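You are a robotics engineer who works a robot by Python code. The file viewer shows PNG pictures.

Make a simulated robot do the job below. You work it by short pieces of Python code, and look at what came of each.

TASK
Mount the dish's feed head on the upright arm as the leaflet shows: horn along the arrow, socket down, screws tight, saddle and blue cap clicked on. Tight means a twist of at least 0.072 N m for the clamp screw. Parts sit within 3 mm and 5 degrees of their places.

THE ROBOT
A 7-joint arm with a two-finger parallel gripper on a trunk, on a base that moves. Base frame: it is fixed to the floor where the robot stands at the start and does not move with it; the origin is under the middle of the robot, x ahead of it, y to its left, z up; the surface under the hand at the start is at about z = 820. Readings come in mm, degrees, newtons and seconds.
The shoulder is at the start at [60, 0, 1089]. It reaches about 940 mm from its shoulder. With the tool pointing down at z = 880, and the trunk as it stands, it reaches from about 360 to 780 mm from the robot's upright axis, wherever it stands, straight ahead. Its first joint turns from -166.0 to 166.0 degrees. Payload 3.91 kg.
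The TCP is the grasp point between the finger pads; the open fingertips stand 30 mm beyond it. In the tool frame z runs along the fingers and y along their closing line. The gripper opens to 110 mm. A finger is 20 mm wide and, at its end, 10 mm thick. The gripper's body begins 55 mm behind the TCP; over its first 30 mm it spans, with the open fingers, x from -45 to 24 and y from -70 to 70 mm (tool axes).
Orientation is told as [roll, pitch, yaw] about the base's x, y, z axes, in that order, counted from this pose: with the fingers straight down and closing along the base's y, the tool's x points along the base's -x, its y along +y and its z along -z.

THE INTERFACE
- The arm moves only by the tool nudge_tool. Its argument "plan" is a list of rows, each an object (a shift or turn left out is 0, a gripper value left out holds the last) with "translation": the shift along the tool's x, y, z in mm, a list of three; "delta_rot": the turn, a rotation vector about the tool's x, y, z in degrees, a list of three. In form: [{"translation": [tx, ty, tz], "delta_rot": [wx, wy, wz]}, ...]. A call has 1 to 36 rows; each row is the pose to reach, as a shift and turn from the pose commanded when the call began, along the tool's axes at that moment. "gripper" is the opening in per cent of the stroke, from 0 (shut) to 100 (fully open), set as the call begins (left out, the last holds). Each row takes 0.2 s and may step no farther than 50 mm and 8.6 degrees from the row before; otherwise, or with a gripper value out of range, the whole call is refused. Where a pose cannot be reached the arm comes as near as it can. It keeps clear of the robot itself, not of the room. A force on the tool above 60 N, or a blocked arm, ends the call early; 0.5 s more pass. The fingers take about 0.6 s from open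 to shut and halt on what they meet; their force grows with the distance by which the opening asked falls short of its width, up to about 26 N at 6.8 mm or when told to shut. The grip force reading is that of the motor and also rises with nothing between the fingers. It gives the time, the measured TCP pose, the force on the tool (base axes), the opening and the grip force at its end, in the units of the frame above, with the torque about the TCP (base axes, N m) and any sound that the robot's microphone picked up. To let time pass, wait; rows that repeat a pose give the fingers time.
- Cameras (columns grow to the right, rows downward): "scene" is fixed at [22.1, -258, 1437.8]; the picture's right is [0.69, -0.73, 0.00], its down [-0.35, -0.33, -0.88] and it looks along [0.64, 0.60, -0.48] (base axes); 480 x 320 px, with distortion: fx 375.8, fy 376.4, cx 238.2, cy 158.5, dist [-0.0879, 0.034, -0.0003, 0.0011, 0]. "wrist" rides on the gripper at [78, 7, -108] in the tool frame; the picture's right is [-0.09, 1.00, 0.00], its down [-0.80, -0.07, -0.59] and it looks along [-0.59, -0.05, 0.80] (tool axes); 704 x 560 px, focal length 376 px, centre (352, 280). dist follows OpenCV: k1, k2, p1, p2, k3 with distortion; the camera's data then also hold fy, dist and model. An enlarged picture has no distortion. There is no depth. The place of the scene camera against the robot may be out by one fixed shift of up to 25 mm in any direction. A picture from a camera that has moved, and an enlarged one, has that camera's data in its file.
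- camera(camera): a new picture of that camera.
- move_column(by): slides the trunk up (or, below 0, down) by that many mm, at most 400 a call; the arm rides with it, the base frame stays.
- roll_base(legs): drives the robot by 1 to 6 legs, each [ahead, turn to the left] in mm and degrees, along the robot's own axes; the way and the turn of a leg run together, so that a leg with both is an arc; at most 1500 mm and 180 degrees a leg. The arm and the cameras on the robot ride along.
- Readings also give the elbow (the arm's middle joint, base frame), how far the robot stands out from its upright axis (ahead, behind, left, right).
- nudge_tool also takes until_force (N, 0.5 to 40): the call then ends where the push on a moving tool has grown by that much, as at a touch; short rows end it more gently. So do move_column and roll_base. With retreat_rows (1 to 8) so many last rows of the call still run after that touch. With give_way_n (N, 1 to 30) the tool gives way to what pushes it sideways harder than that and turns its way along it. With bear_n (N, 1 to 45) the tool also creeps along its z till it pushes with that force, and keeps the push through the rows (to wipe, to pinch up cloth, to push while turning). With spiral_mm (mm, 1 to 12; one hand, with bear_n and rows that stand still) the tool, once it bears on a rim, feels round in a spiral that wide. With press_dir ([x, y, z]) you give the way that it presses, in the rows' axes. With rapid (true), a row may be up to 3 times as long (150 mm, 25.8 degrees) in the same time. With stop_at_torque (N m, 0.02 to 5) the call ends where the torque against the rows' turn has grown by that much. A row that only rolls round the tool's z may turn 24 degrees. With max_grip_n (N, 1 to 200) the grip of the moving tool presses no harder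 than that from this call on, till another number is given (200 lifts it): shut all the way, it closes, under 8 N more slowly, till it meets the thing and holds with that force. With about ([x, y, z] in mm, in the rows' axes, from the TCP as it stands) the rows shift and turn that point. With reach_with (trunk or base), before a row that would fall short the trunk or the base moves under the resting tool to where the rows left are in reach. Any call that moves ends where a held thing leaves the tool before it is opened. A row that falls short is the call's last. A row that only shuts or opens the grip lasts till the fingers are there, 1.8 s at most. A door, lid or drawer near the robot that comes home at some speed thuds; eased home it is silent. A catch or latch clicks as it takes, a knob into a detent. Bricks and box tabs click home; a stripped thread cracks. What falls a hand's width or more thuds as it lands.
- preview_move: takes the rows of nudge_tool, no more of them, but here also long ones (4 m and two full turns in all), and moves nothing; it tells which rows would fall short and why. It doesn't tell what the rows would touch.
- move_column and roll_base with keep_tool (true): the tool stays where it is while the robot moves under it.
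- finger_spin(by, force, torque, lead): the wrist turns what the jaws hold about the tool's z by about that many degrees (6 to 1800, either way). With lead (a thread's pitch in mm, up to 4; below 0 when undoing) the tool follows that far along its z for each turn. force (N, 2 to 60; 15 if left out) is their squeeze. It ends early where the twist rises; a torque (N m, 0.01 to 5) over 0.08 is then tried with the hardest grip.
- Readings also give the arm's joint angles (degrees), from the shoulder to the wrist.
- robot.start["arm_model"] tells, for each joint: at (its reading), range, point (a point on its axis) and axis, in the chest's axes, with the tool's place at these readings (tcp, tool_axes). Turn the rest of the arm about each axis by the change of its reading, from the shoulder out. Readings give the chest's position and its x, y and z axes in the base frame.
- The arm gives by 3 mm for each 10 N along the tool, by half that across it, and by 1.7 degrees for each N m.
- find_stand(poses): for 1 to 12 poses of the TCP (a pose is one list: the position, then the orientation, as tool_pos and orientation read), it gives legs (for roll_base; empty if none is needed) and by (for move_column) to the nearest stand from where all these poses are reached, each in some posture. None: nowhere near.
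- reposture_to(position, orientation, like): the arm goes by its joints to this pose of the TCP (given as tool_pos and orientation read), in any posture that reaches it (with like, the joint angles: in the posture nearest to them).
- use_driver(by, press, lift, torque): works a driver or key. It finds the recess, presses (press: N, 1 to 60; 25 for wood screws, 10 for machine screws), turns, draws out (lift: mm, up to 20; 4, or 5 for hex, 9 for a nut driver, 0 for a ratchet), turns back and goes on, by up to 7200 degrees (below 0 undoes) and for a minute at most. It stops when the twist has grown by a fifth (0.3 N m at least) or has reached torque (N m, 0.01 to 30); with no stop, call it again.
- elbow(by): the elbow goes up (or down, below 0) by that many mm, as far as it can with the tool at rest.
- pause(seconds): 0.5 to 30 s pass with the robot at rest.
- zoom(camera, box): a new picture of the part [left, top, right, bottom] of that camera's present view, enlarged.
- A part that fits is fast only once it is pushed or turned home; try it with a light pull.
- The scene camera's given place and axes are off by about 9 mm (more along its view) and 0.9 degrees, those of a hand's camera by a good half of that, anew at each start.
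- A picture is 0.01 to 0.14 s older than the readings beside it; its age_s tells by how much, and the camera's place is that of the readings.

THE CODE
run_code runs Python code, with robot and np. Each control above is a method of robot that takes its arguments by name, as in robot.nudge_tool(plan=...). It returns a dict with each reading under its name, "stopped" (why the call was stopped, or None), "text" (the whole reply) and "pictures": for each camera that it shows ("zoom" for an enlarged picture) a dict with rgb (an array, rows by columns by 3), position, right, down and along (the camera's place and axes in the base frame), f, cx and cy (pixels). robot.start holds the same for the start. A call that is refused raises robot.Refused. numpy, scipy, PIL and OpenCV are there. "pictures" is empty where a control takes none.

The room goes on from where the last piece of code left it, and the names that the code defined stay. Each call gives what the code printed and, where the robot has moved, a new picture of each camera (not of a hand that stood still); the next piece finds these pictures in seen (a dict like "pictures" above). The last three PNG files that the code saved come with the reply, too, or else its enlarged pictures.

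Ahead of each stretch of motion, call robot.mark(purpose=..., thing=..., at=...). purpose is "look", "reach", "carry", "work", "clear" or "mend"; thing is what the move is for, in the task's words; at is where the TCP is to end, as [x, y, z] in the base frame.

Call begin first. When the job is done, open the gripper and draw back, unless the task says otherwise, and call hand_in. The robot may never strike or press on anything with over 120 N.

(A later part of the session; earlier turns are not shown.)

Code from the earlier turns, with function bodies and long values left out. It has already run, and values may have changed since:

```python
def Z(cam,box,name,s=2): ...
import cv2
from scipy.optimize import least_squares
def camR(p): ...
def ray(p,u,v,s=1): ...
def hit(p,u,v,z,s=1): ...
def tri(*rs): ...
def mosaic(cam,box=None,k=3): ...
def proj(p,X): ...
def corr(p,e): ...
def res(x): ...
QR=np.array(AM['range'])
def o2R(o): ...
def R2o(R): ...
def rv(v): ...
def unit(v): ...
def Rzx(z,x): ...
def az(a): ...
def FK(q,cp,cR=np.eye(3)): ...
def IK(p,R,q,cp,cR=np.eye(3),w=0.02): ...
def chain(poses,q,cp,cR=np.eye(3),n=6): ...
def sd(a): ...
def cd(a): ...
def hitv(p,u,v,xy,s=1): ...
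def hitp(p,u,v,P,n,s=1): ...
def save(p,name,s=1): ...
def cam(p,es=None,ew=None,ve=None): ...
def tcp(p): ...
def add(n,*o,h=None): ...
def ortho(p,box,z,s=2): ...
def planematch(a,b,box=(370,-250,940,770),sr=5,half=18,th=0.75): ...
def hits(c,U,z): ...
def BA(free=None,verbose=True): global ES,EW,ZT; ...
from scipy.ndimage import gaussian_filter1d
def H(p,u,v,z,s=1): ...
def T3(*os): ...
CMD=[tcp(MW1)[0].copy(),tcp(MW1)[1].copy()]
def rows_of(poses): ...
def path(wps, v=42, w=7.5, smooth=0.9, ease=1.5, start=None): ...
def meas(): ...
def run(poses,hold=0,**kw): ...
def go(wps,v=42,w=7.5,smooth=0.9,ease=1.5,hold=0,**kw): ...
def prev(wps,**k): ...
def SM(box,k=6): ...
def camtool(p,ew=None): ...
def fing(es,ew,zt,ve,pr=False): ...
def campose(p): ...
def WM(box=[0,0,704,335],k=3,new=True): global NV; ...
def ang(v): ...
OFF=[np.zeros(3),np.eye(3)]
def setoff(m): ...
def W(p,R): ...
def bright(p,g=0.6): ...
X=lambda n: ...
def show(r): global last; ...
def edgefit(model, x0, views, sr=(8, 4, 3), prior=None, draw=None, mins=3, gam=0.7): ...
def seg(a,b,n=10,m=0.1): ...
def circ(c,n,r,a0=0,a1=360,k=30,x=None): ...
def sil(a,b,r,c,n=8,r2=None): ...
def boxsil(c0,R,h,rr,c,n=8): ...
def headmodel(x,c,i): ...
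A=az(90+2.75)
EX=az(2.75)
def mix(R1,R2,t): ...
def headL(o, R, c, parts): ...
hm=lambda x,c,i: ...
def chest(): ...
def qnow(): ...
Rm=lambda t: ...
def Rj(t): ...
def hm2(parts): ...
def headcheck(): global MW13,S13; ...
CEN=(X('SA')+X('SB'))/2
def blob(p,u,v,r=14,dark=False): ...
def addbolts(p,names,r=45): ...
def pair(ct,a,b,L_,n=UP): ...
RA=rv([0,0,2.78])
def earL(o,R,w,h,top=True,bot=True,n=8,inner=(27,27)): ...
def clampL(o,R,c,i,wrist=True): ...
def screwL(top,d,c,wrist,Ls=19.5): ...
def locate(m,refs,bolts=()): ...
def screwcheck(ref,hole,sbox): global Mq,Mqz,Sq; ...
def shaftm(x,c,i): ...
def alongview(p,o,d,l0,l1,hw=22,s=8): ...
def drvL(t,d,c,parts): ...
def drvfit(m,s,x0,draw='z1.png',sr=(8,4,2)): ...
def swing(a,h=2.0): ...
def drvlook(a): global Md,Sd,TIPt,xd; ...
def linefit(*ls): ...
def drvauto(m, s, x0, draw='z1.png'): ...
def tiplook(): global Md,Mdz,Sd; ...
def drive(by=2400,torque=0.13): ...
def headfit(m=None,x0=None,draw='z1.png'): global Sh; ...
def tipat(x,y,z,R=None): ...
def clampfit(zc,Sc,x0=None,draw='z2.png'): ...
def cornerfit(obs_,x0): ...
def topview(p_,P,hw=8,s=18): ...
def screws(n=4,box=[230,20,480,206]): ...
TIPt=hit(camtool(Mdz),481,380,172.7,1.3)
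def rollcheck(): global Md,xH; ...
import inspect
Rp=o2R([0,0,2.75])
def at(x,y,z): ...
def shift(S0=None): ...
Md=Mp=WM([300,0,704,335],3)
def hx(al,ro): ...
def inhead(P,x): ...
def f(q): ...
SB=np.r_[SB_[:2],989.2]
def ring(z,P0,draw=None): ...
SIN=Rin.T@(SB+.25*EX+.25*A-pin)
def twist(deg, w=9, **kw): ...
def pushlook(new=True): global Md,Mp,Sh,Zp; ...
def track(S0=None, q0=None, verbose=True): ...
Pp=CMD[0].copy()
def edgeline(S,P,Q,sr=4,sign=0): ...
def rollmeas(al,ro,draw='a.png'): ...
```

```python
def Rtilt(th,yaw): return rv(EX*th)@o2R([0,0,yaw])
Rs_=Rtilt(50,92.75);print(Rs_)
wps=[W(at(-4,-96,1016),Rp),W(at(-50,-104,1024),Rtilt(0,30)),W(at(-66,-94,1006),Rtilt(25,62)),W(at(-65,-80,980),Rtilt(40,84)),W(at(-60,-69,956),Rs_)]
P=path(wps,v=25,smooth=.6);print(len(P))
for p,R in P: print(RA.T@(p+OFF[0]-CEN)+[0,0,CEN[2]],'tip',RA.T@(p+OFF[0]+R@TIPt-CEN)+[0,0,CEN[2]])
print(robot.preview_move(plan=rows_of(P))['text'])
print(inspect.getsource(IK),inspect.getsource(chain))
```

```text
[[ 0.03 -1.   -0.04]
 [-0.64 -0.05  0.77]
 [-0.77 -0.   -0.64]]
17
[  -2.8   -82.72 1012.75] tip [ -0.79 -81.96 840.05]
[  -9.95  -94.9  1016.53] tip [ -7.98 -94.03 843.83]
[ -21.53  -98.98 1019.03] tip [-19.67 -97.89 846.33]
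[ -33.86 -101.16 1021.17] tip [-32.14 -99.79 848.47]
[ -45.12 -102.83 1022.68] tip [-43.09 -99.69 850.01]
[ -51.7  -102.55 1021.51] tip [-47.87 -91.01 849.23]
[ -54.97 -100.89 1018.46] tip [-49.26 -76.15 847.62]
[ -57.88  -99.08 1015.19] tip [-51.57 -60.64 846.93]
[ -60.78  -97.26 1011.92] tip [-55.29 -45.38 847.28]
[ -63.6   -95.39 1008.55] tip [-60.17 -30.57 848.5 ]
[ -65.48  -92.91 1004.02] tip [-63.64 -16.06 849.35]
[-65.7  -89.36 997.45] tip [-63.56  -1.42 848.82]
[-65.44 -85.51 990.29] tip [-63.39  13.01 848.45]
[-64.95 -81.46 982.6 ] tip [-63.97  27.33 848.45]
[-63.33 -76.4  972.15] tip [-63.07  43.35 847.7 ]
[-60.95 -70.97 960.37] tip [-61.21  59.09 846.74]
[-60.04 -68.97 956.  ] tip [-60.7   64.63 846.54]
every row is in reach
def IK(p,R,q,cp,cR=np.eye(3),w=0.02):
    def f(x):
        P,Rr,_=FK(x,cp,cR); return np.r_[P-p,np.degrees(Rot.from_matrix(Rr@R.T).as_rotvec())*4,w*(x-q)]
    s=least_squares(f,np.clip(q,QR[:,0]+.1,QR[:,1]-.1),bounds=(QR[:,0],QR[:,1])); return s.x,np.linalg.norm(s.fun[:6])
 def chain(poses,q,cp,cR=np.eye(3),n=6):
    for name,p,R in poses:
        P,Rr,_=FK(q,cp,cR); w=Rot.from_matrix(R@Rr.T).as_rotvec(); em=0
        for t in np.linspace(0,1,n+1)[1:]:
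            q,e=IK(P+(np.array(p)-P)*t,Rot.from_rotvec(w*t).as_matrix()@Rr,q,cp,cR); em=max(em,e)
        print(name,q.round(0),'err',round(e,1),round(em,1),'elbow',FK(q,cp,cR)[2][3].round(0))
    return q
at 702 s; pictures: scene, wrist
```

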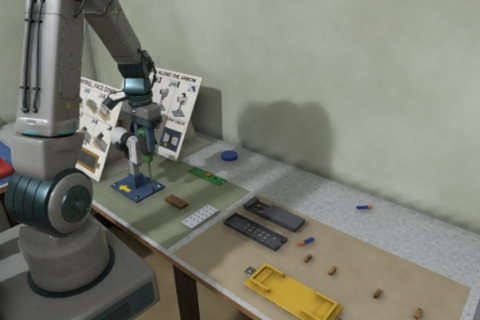

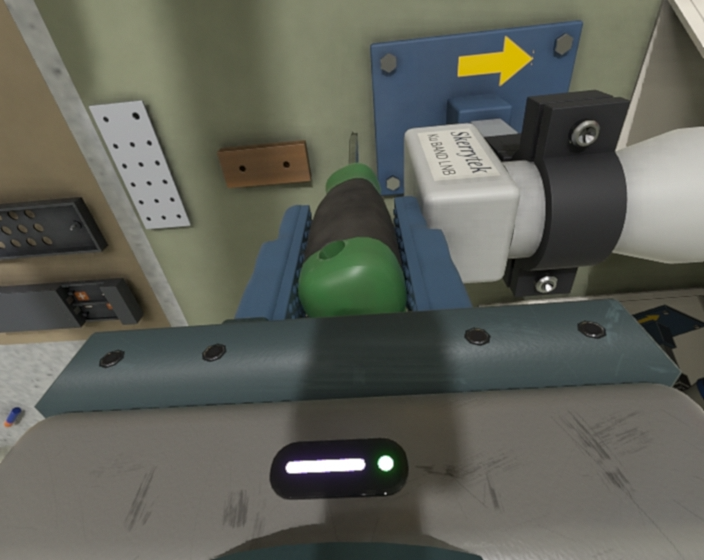

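```python
P=path([W(at(-1.5,-90,1012),Rp)],v=7,ease=1)[:-1];P=P+path(wps,v=25,smooth=.6,start=P[-1])
robot.mark(purpose='mend',thing='feed head',at=list(P[-1][0]))
r=run(P,hold=2)
Sb=SM([100,110,220,215]);save(bright(Sb,.7),'c.png',1.4)
Zq=WM([200,20,450,260],3,new=True);save(bright(Zq,.7),'b.png',1.2)
rollmeas(0,4)
```

```text
stopped: None; t: 706.5; tool_pos: [446.6, 572.9, 957.0]; orientation: [1.1, -49.6, 91.6]; force: [0.1, 0.9, -0.8]; mean force: [0.17, -0.01, -0.77]; ft_torque: [-0.04, -0.02, 0.02]; width: 33.5; grip_force: 26.0; joint angles: [13.9, 26.3, 30.9, 144.9, 87.2, 35.7, -162.6]
  cmd [447.4  574.33 958.19] [ -0.   -50.    92.75] meas-cmd [-0.8  -1.43 -1.19] [-0.43  0.69 -0.31]
label rear edge roll 1.32 res 0.95
box left roll 7.37 res 0.75
box right roll 4.24 res 0.79
post left roll -4.65 res 0.46
post right roll -0.13 res 0.08
post mid roll -0.97 res 0.23
at 707 s; pictures: scene, wrist, c.png, b.png, a.png
```

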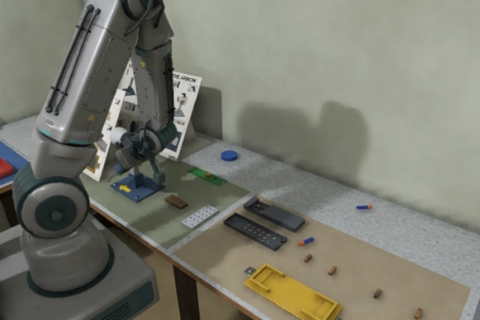

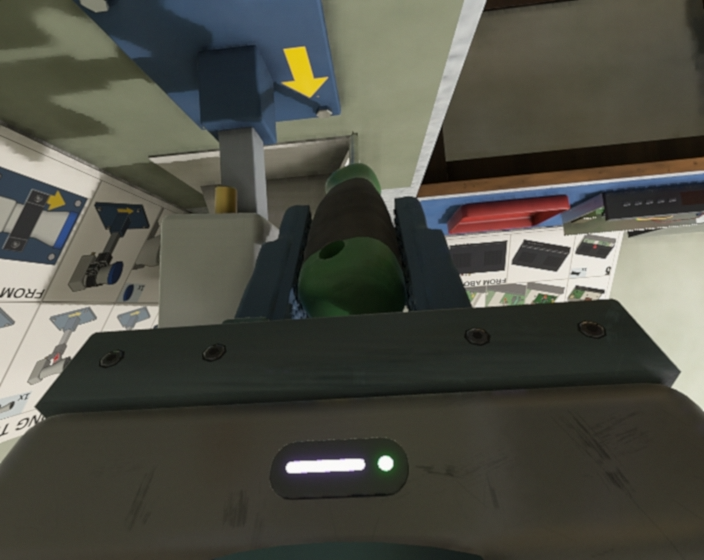

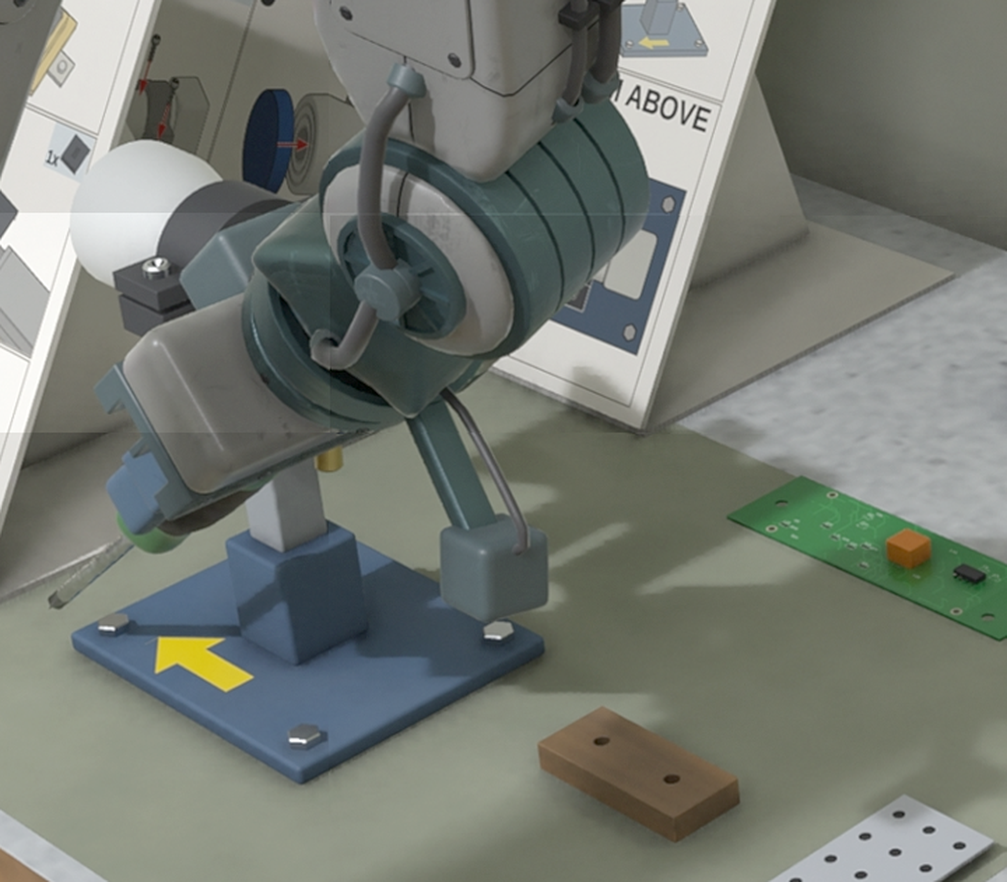

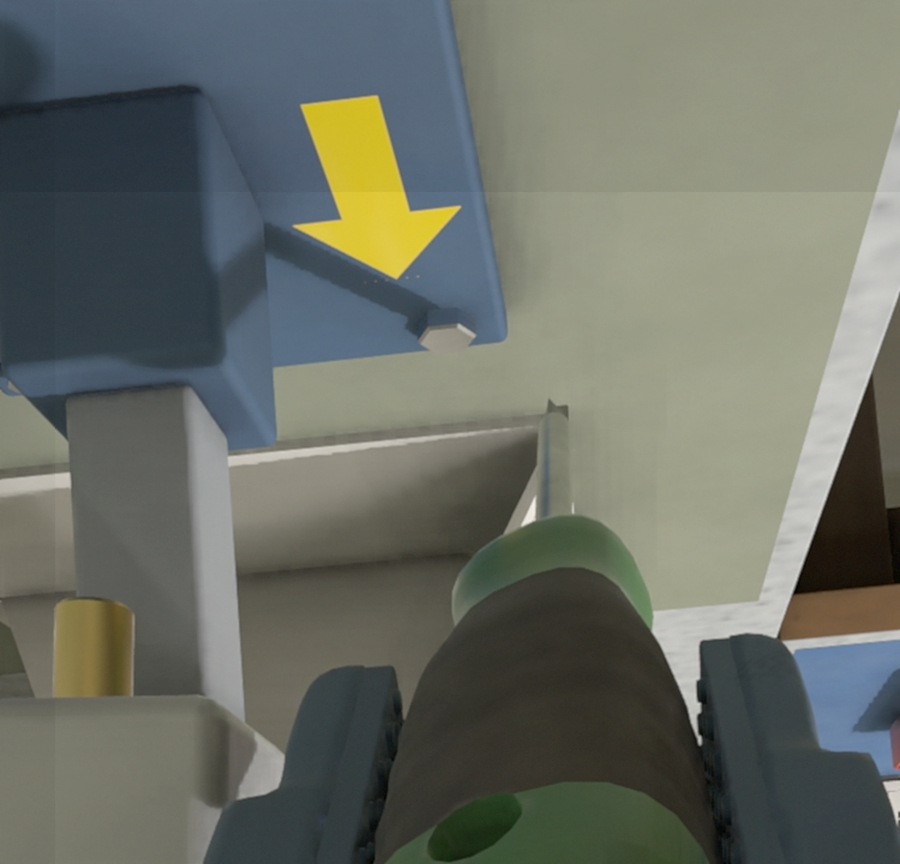

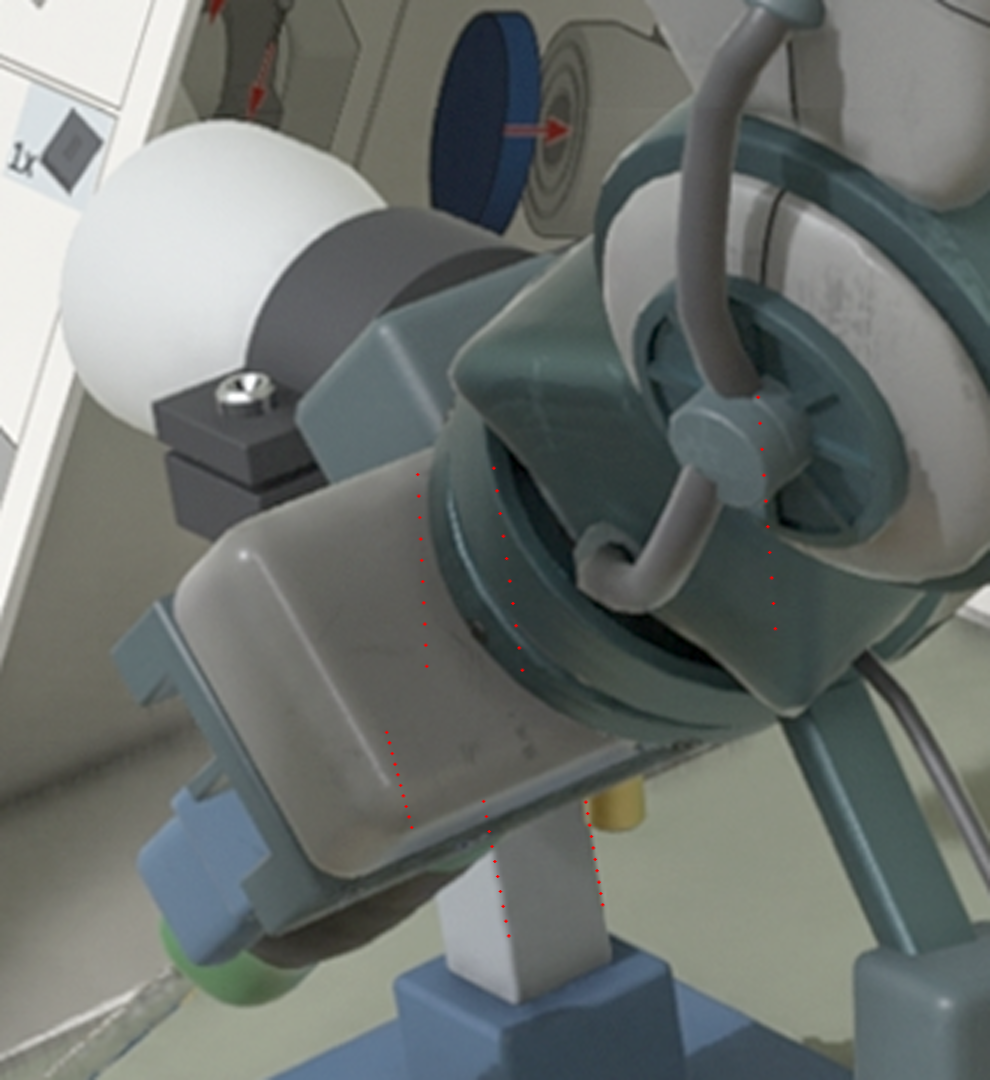

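```python
print(QR.T)
def linefit(S,u0,u1,sr=8):
    U=np.linspace(u0,u1,60);t=unit(U[-1]-U[0]);n=np.array([t[1],-t[0]])
    g=cv2.GaussianBlur(bright(S,.7).astype(np.float32),(0,0),1.)
    for r_ in (sr,2):
        s=np.arange(-r_-.5,r_+.51,.05);Qq=(U[:,None]+s[None,:,None]*n).astype(np.float32);I=cv2.remap(g,Qq[...,0],Qq[...,1],cv2.INTER_CUBIC)
        d=np.linalg.norm(I[:,20:]-I[:,:-20],axis=2);e=s[10:-10][gaussian_filter1d(d,4,axis=1).argmax(1)];k=np.linspace(-1,1,60)
        ab=least_squares(lambda q:q[0]+q[1]*k-e,[np.median(e),0],loss='cauchy',f_scale=.3);U=U+(ab.x[0]+ab.x[1]*k)[:,None]*n
    c=cam(S);return unit(np.cross(ray(c,*U[0],1)[1],ray(c,*U[-1],1)[1])),U,np.median(np.abs(ab.fun))
Zq=WM([140,20,330,330],3,new=False);save(bright(Zq,.7),'b.png',1.2)
x=edgefit(hm2(['bs']),hx(0,4.4),[Zq],sr=(16,8,4,3),prior=[3,1,3,.5,2,.5],draw='z1.png');print(RA.T@(x[:3]-CEN-[0,0,1]),RA.T@x[3:]);p,R=tcp(Zq);print('tcp rel head',RA.T@(p-x[:3]),'finger corner',[inhead(p+R@[a,-27.1,b],x) for a,b in((10,28),(-10,28),(0,3))])
```

```text
[[-164.  -84. -147.    2. -164. -115. -172.]
 [ 164.  118.  147.  147.  164.  115.  172.]]
fit [505.19 645.86 979.06  -0.48   4.56   0.04] median px 0.26 n [32]
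[-1.6   0.17  0.05] [-0.25  4.58  0.04]
tcp rel head [-62.58 -70.12 -22.29] finger corner [array([-31.8 , -55.14, -51.35]), array([-32.74, -42.26, -36.08]), array([-33.45, -67.83, -27.66])]
at 707 s; pictures: b.png, z1.png
```

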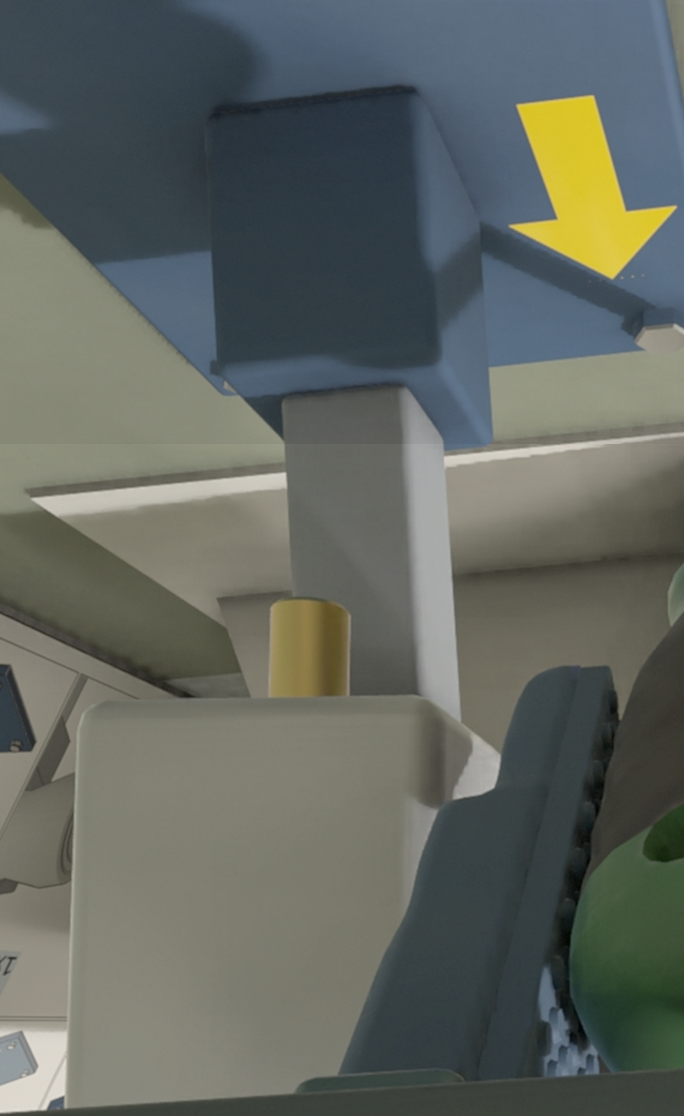

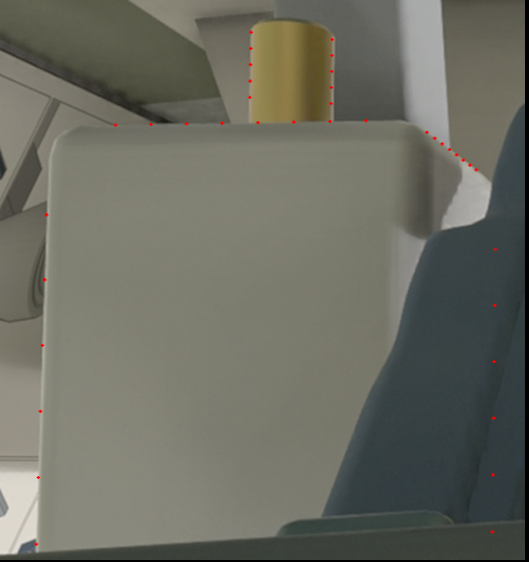

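```python
Pp=CMD[0].copy()+3.5*A+[0,0,1.5];xq=x.copy()
def wroll():
    global xq,Zq
    Zq=WM([150,100,330,325],3,new=True);c=cam(Zq);best=None
    g=cv2.GaussianBlur(bright(Zq,.7).astype(np.float32),(0,0),2.0);G=np.minimum(np.sqrt((cv2.Sobel(g,-1,1,0)**2+cv2.Sobel(g,-1,0,1)**2).sum(2)),60)
    for ro in np.arange(-5,6.1,.5):
        for ac in np.arange(-5,3.1,.5):
            for dz in (-2,-1,0,1,2):
                x=hx(0,ro);x[:3]+=ac*EX+[0,0,dz];U=proj(c,np.concatenate(hm2(['bs'])(x,c,0))).astype(np.float32);sc=cv2.remap(G,U[:,:1],U[:,1:],cv2.INTER_LINEAR).mean()
                if best is None or sc>best[0]: best=(sc,x)
    xq=edgefit(hm2(['bs']),best[1],[Zq],sr=(5,3,2),prior=[3,1,3,.5,2,.5],draw='z1.png');print('head',RA.T@(xq[:3]-CEN-[0,0,1]),'pitch roll yaw',RA.T@xq[3:])
    S=SM([105,120,160,180]);save(bright(S,.7),'a.png',3)
robot.mark(purpose='mend',thing='feed head',at=list(Pp+15*EX))
P=path([(Pp+7*EX,None)],v=2.5,ease=.5);P+=path([(Pp+15*EX,None)],v=1,ease=.5,start=P[-1])
r=run(P,hold=3,until_force=11);wroll()
```

```text
stopped: None; t: 709.9; tool_pos: [458.4, 579.3, 957.2]; orientation: [1.0, -50.0, 92.0]; force: [-5.0, 0.3, -1.0]; mean force: [-4.22, 0.18, -0.53]; ft_torque: [-0.01, 0.1, 0.08]; width: 33.6; grip_force: 25.6; joint angles: [13.3, 27.3, 30.6, 142.6, 85.4, 35.6, -160.5]
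  cmd [462.22 578.55 959.69] [ -0.   -50.    92.75] meas-cmd [-3.82  0.75 -2.49] [-0.03  0.64  0.02]
fit [507.11 646.54 979.23  -0.05   3.45  -0.17] median px 0.27 n [30]
head [0.35 0.76 0.21] pitch roll yaw [ 0.12  3.45 -0.17]
at 710 s; pictures: scene, wrist, z1.png, a.png
```

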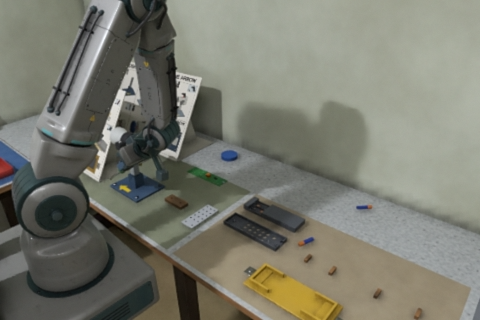

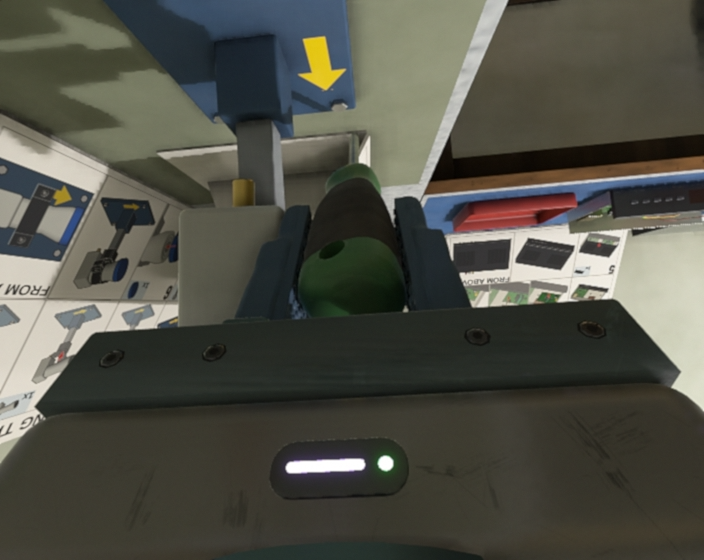

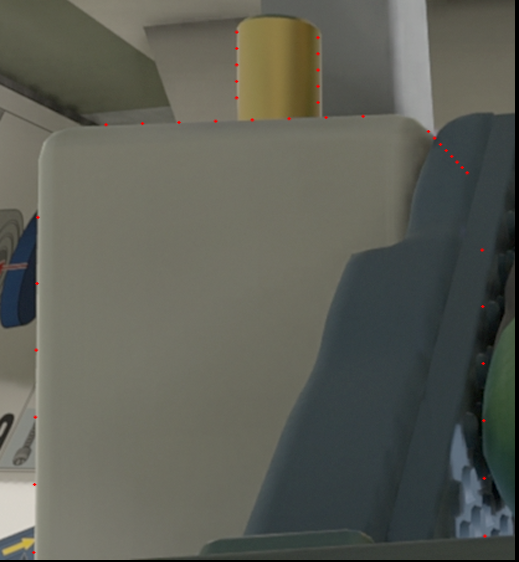

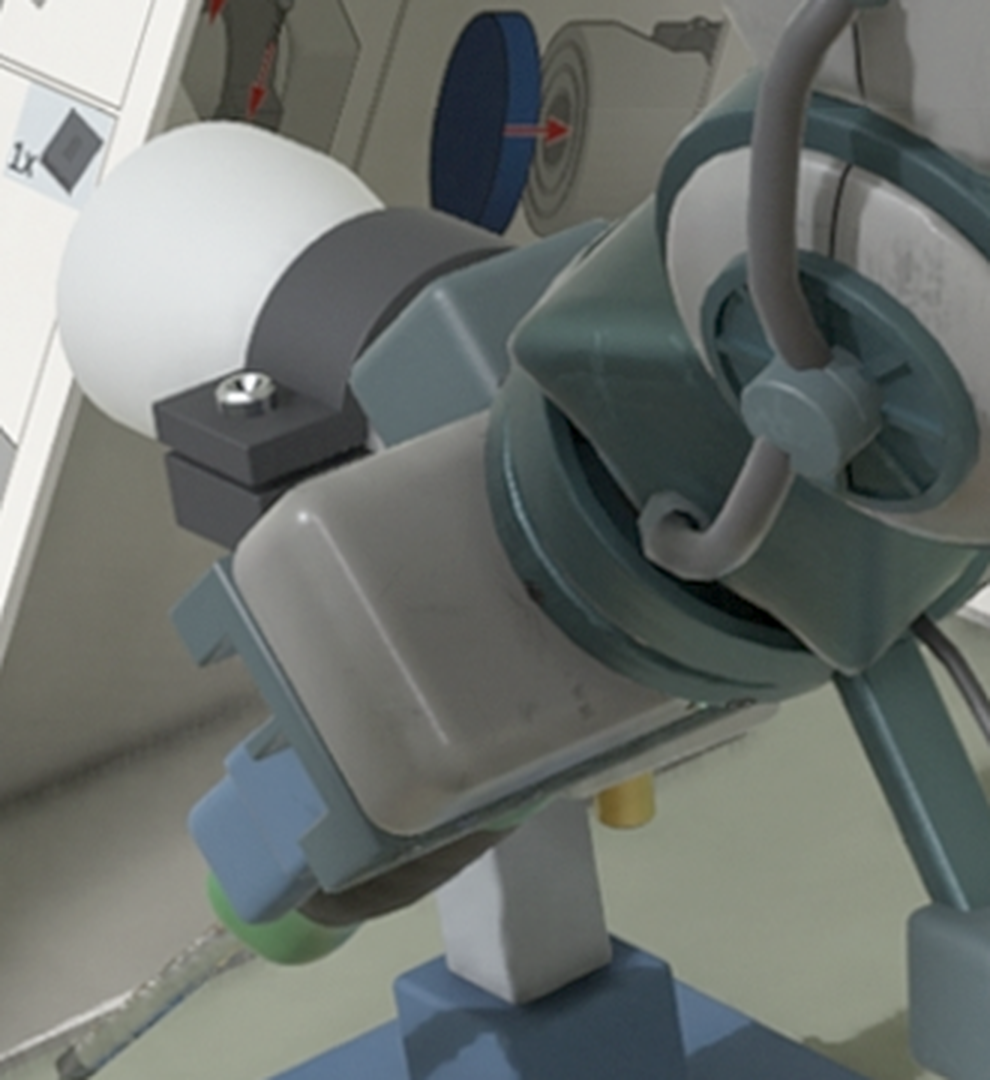

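```python
r=go([(Pp+18*EX,None)],v=.7,hold=3,until_force=7);wroll()
```

```text
stopped: None; t: 711.9; tool_pos: [461.0, 577.0, 957.4]; orientation: [1.4, -49.5, 91.8]; force: [-5.9, 0.6, -5.4]; mean force: [-6.35, 0.0, -5.43]; ft_torque: [-0.14, 0.21, 0.13]; width: 33.6; grip_force: 25.8; joint angles: [13.2, 27.3, 30.4, 142.1, 84.0, 35.6, -159.0]
  cmd [465.21 578.69 959.69] [ -0.   -50.    92.75] meas-cmd [-4.21 -1.69 -2.29] [-0.54  0.88  0.12]
fit [507.06 645.91 979.5   -0.02   1.58   0.02] median px 0.23 n [29]
head [0.27 0.14 0.48] pitch roll yaw [0.06 1.58 0.02]
at 713 s; pictures: scene, wrist, z1.png, a.png
```

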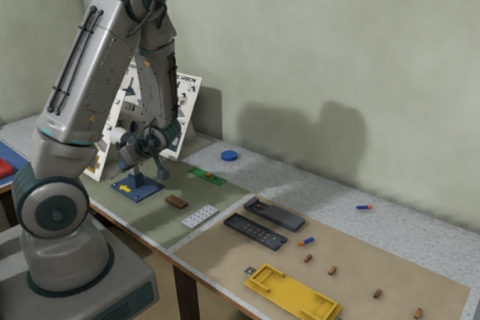

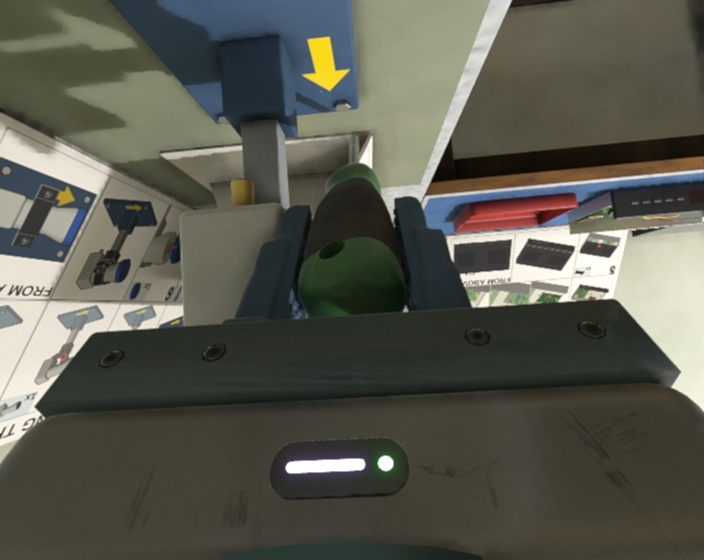

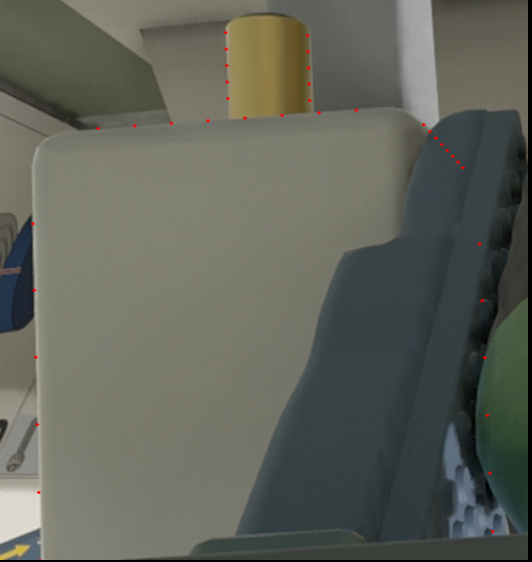

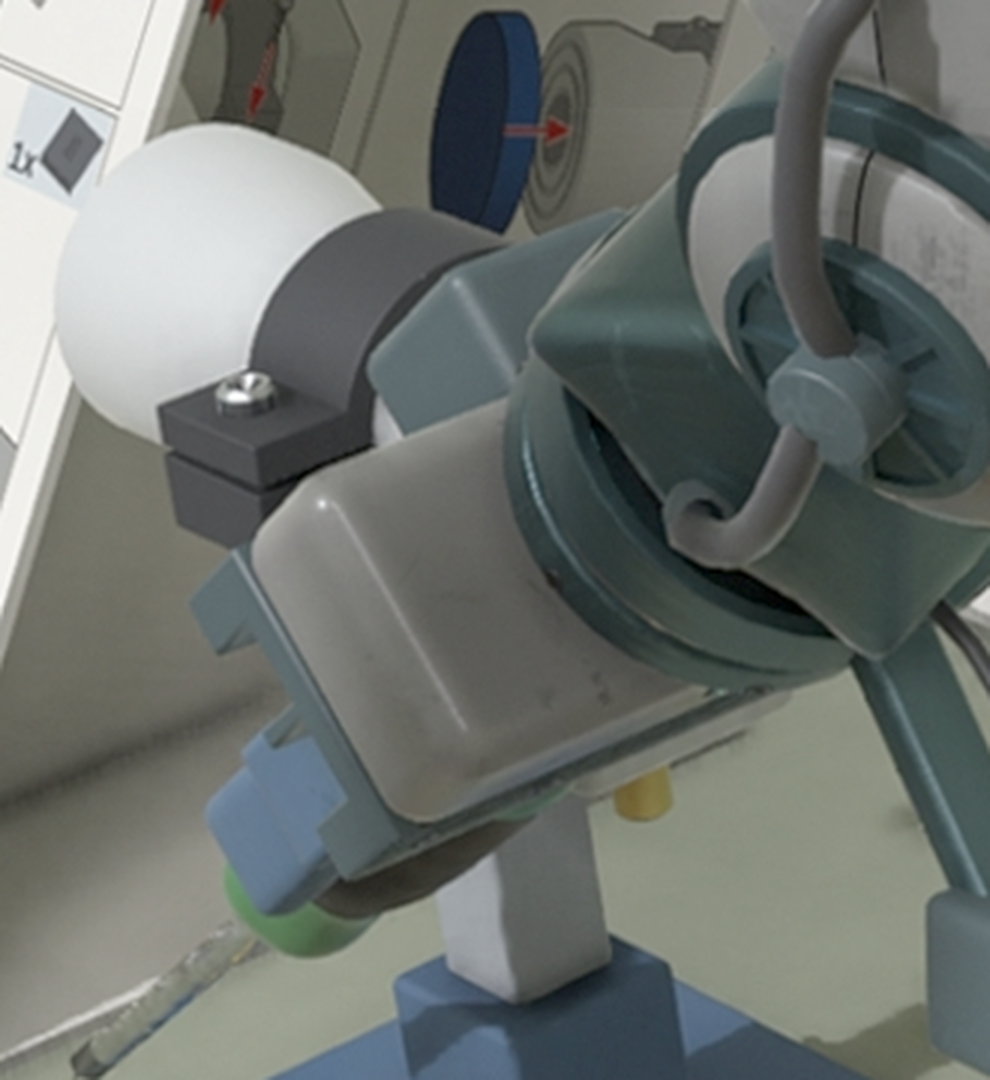

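```python
r=go([(Pp+18.7*EX-[0,0,1.5],None)],v=.5,hold=3,until_force=7);wroll()
```

```text
stopped: None; t: 717.8; tool_pos: [461.9, 576.8, 957.5]; orientation: [0.7, -49.9, 92.2]; force: [-3.4, -1.1, -0.5]; mean force: [-3.71, -0.67, 0.53]; ft_torque: [-0.07, -0.05, 0.03]; width: 33.3; grip_force: 26.4; joint angles: [13.3, 27.5, 30.5, 142.1, 85.1, 35.5, -160.3]
  cmd [465.91 578.72 958.19] [ -0.   -50.    92.75] meas-cmd [-4.01 -1.92 -0.69] [-0.12  0.45 -0.01]
fit [507.46 646.22 978.76   0.3   -1.95  -0.09] median px 0.26 n [27]
head [ 0.69  0.42 -0.26] pitch roll yaw [ 0.2  -1.96 -0.09]
at 718 s; pictures: scene, wrist, z1.png, a.png
```

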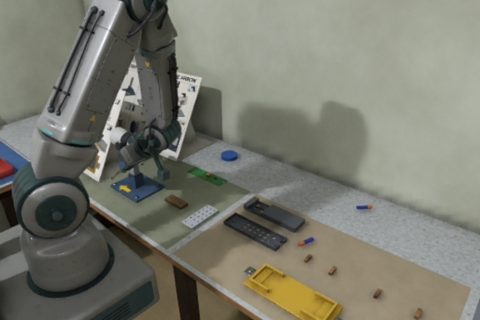

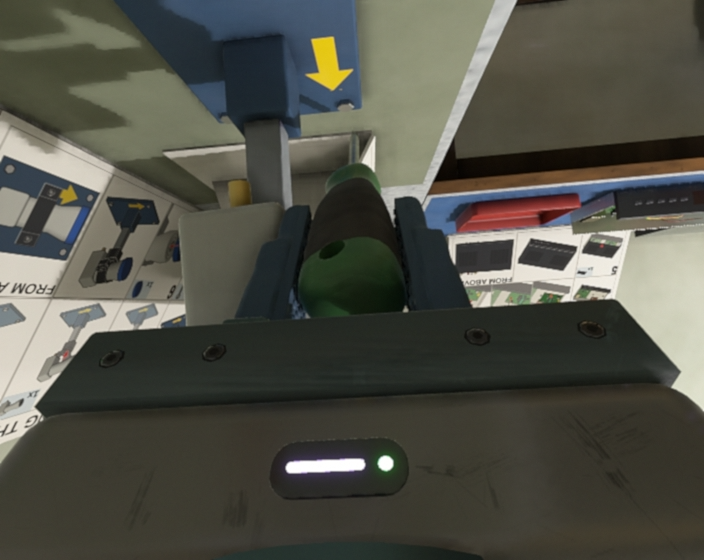

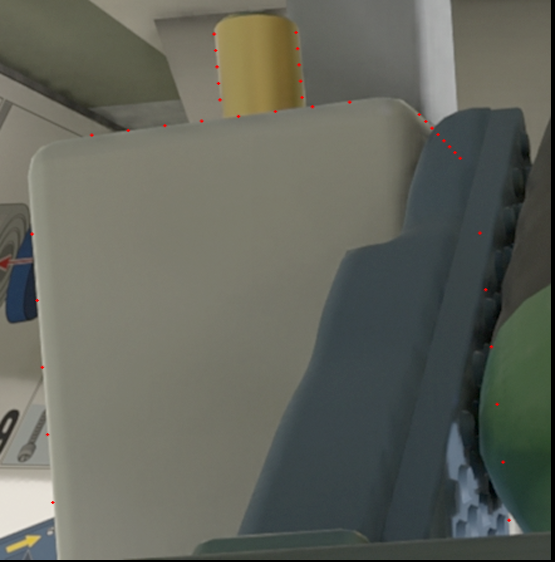

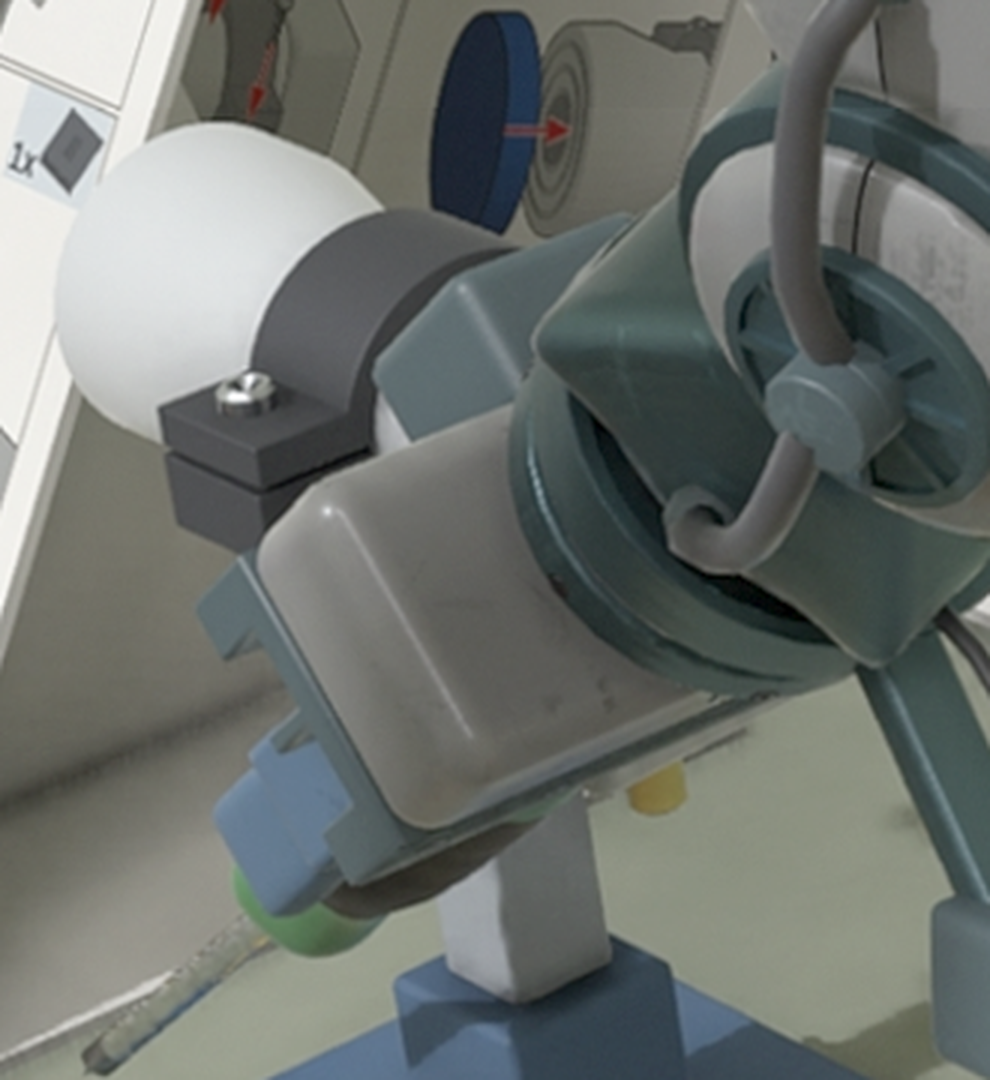

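```python
Rb=o2R([0,0,66])
hov=(SB+[.5,.4,0]+[0,0,10]-Rb@SIN-[1.5,0,0],Rb)
wps=[W(at(-64,-68,966),Rs_),W(at(-68,-62,1080),Rtilt(25,80)),W(at(-55,-35,1195),Rtilt(5,70)),(hov[0]+[-3,0,26],Rb),hov]
P=path([(CMD[0]-12*EX,None)],v=10,ease=.5);P=P+path(wps,v=36,smooth=.6,start=P[-1])
robot.mark(purpose='reach',thing='clamp screw',at=list(hov[0]))
r=run(P,hold=2)
tiplook();znow=screws();rollmeas(0,-1.5,draw=None);x=headfit(Md,draw=None)
pn,Rn=tcp(znow);print(SB-Rn@SIN-pn)
```

```text
stopped: None; t: 721.3; tool_pos: [537.6, 646.2, 1166.8]; orientation: [0.6, 0.3, 66.0]; force: [0.2, 0.7, -1.7]; mean force: [0.01, 0.01, -0.99]; ft_torque: [0.04, 0.0, 0.01]; width: 33.3; grip_force: 26.1; joint angles: [-7.7, 17.9, 39.9, 93.8, -11.4, 72.9, -16.7]
  cmd [ 538.4   646.78 1168.45] [ 0.  0. 66.] meas-cmd [-0.8  -0.58 -1.65] [-0.03  0.67 -0.  ]
tcp [ 539.63  646.61 1167.28] [ 0.62  0.25 66.04] tip [537.78 648.83 994.59]
label rear edge roll -2.16 res 0.05
box left roll -2.15 res 0.10
box right roll -1.99 res 0.10
post left roll -0.14 res 0.05
post right roll -0.36 res 0.05
post mid roll 0.08 res 0.10
fit [506.89 645.38 979.01   0.13  -2.29   1.06] median px 0.28 n [65, 68]
head offset (across, along, up) [ 0.08 -0.39 -0.  ] pitch, roll, yaw [ 0.01 -2.3   1.06]
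[ 1.73 -0.3  -8.84]
at 721 s; pictures: scene, wrist, z1.png, s.png, z2.png
```

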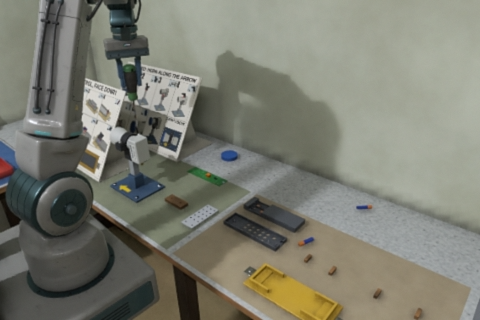

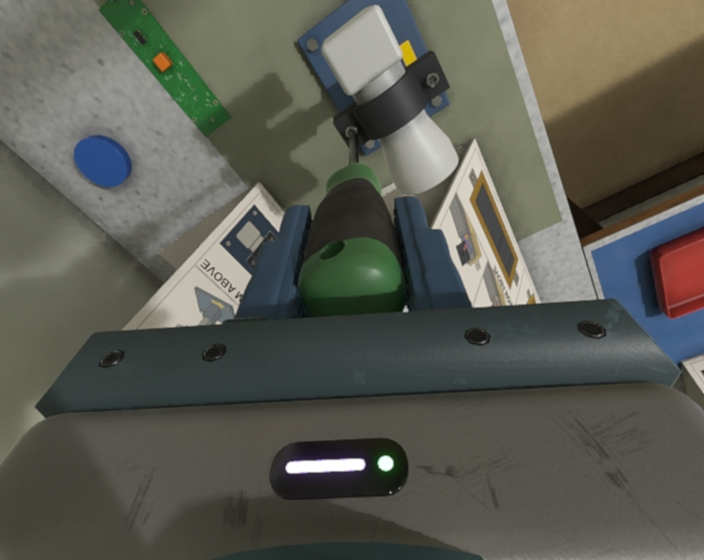

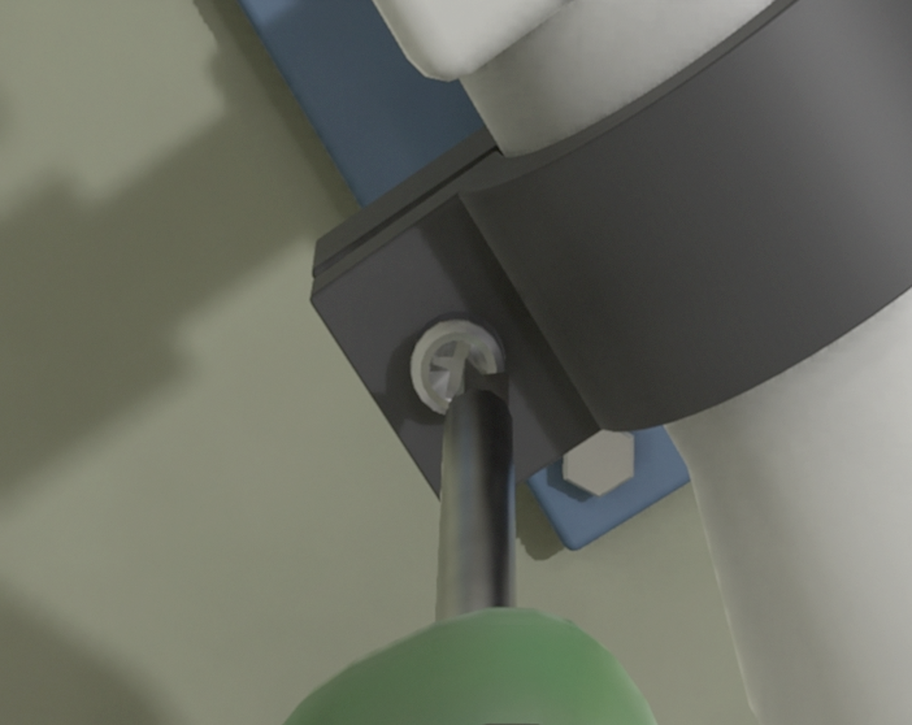

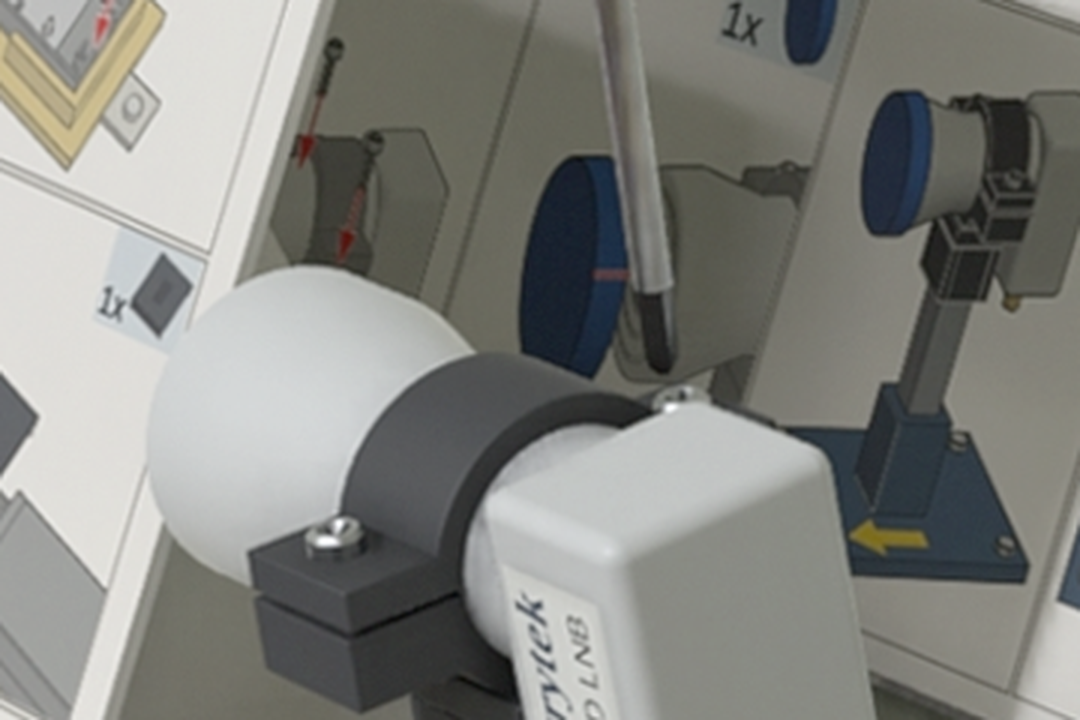

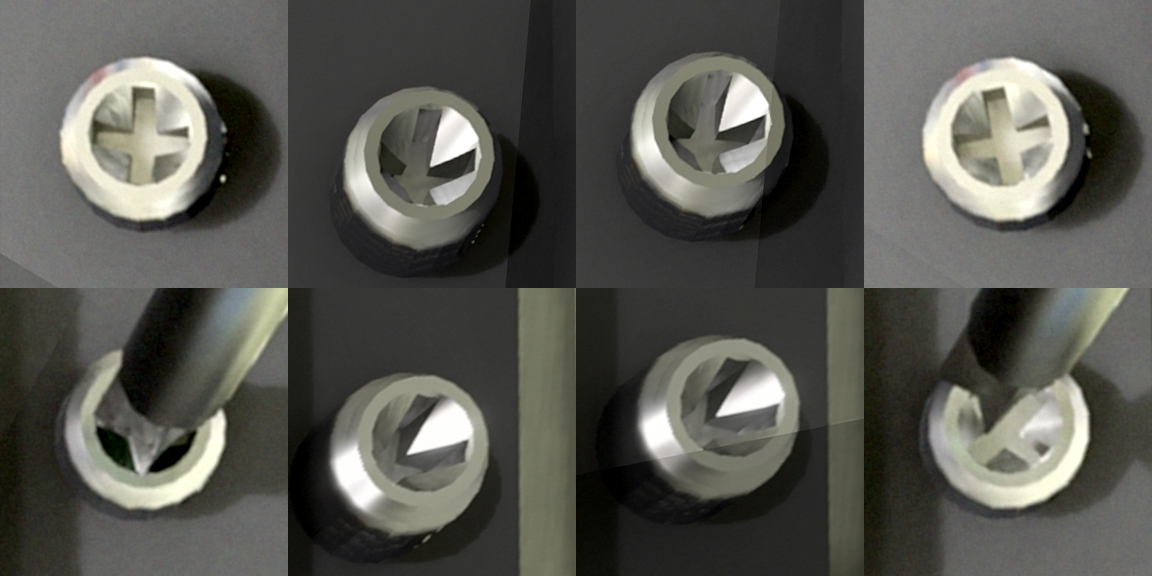

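```python
SIN=np.array([-1.65,0.62,169.25])
def aim(S,yaw,dz,v=3):
    pn,Rn=tcp(znow);dR=rv([0,0,yaw-R2o(Rn)[2]]);d=S-dR@Rn@SIN-pn+[0,0,dz];print('shift',d)
    return go([(CMD[0]+d,dR@CMD[1])],v=v,hold=2)
def look2(S):
    global znow
    tiplook();znow=screws();pn,Rn=tcp(znow);print('to go',S-Rn@SIN-pn)
SBn=SB+[0,0.5,0.6]
r=aim(SBn,116,6.5);look2(SBn)
```

```text
shift [ 2.84  1.85 -1.74]
stopped: None; t: 723.7; tool_pos: [543.8, 648.4, 1165.2]; orientation: [0.8, -0.2, 115.7]; force: [0.1, 0.8, -0.6]; mean force: [0.4, 0.46, -0.6]; ft_torque: [-0.01, 0.02, -0.03]; width: 33.3; grip_force: 26.0; joint angles: [-0.5, 21.8, 51.0, 92.7, -16.9, 74.5, -61.9]
  cmd [ 541.25  648.63 1166.71] [  0.     0.   115.96] meas-cmd [ 2.55 -0.23 -1.51] [-0.17  0.81 -0.25]
tcp [ 543.88  648.6  1172.09] [  0.86  -0.01 115.76] tip [539.98 649.   999.42]
to go [ -0.41  -0.52 -13.07]
at 724 s; pictures: scene, wrist, z1.png, s.png, z2.png
```

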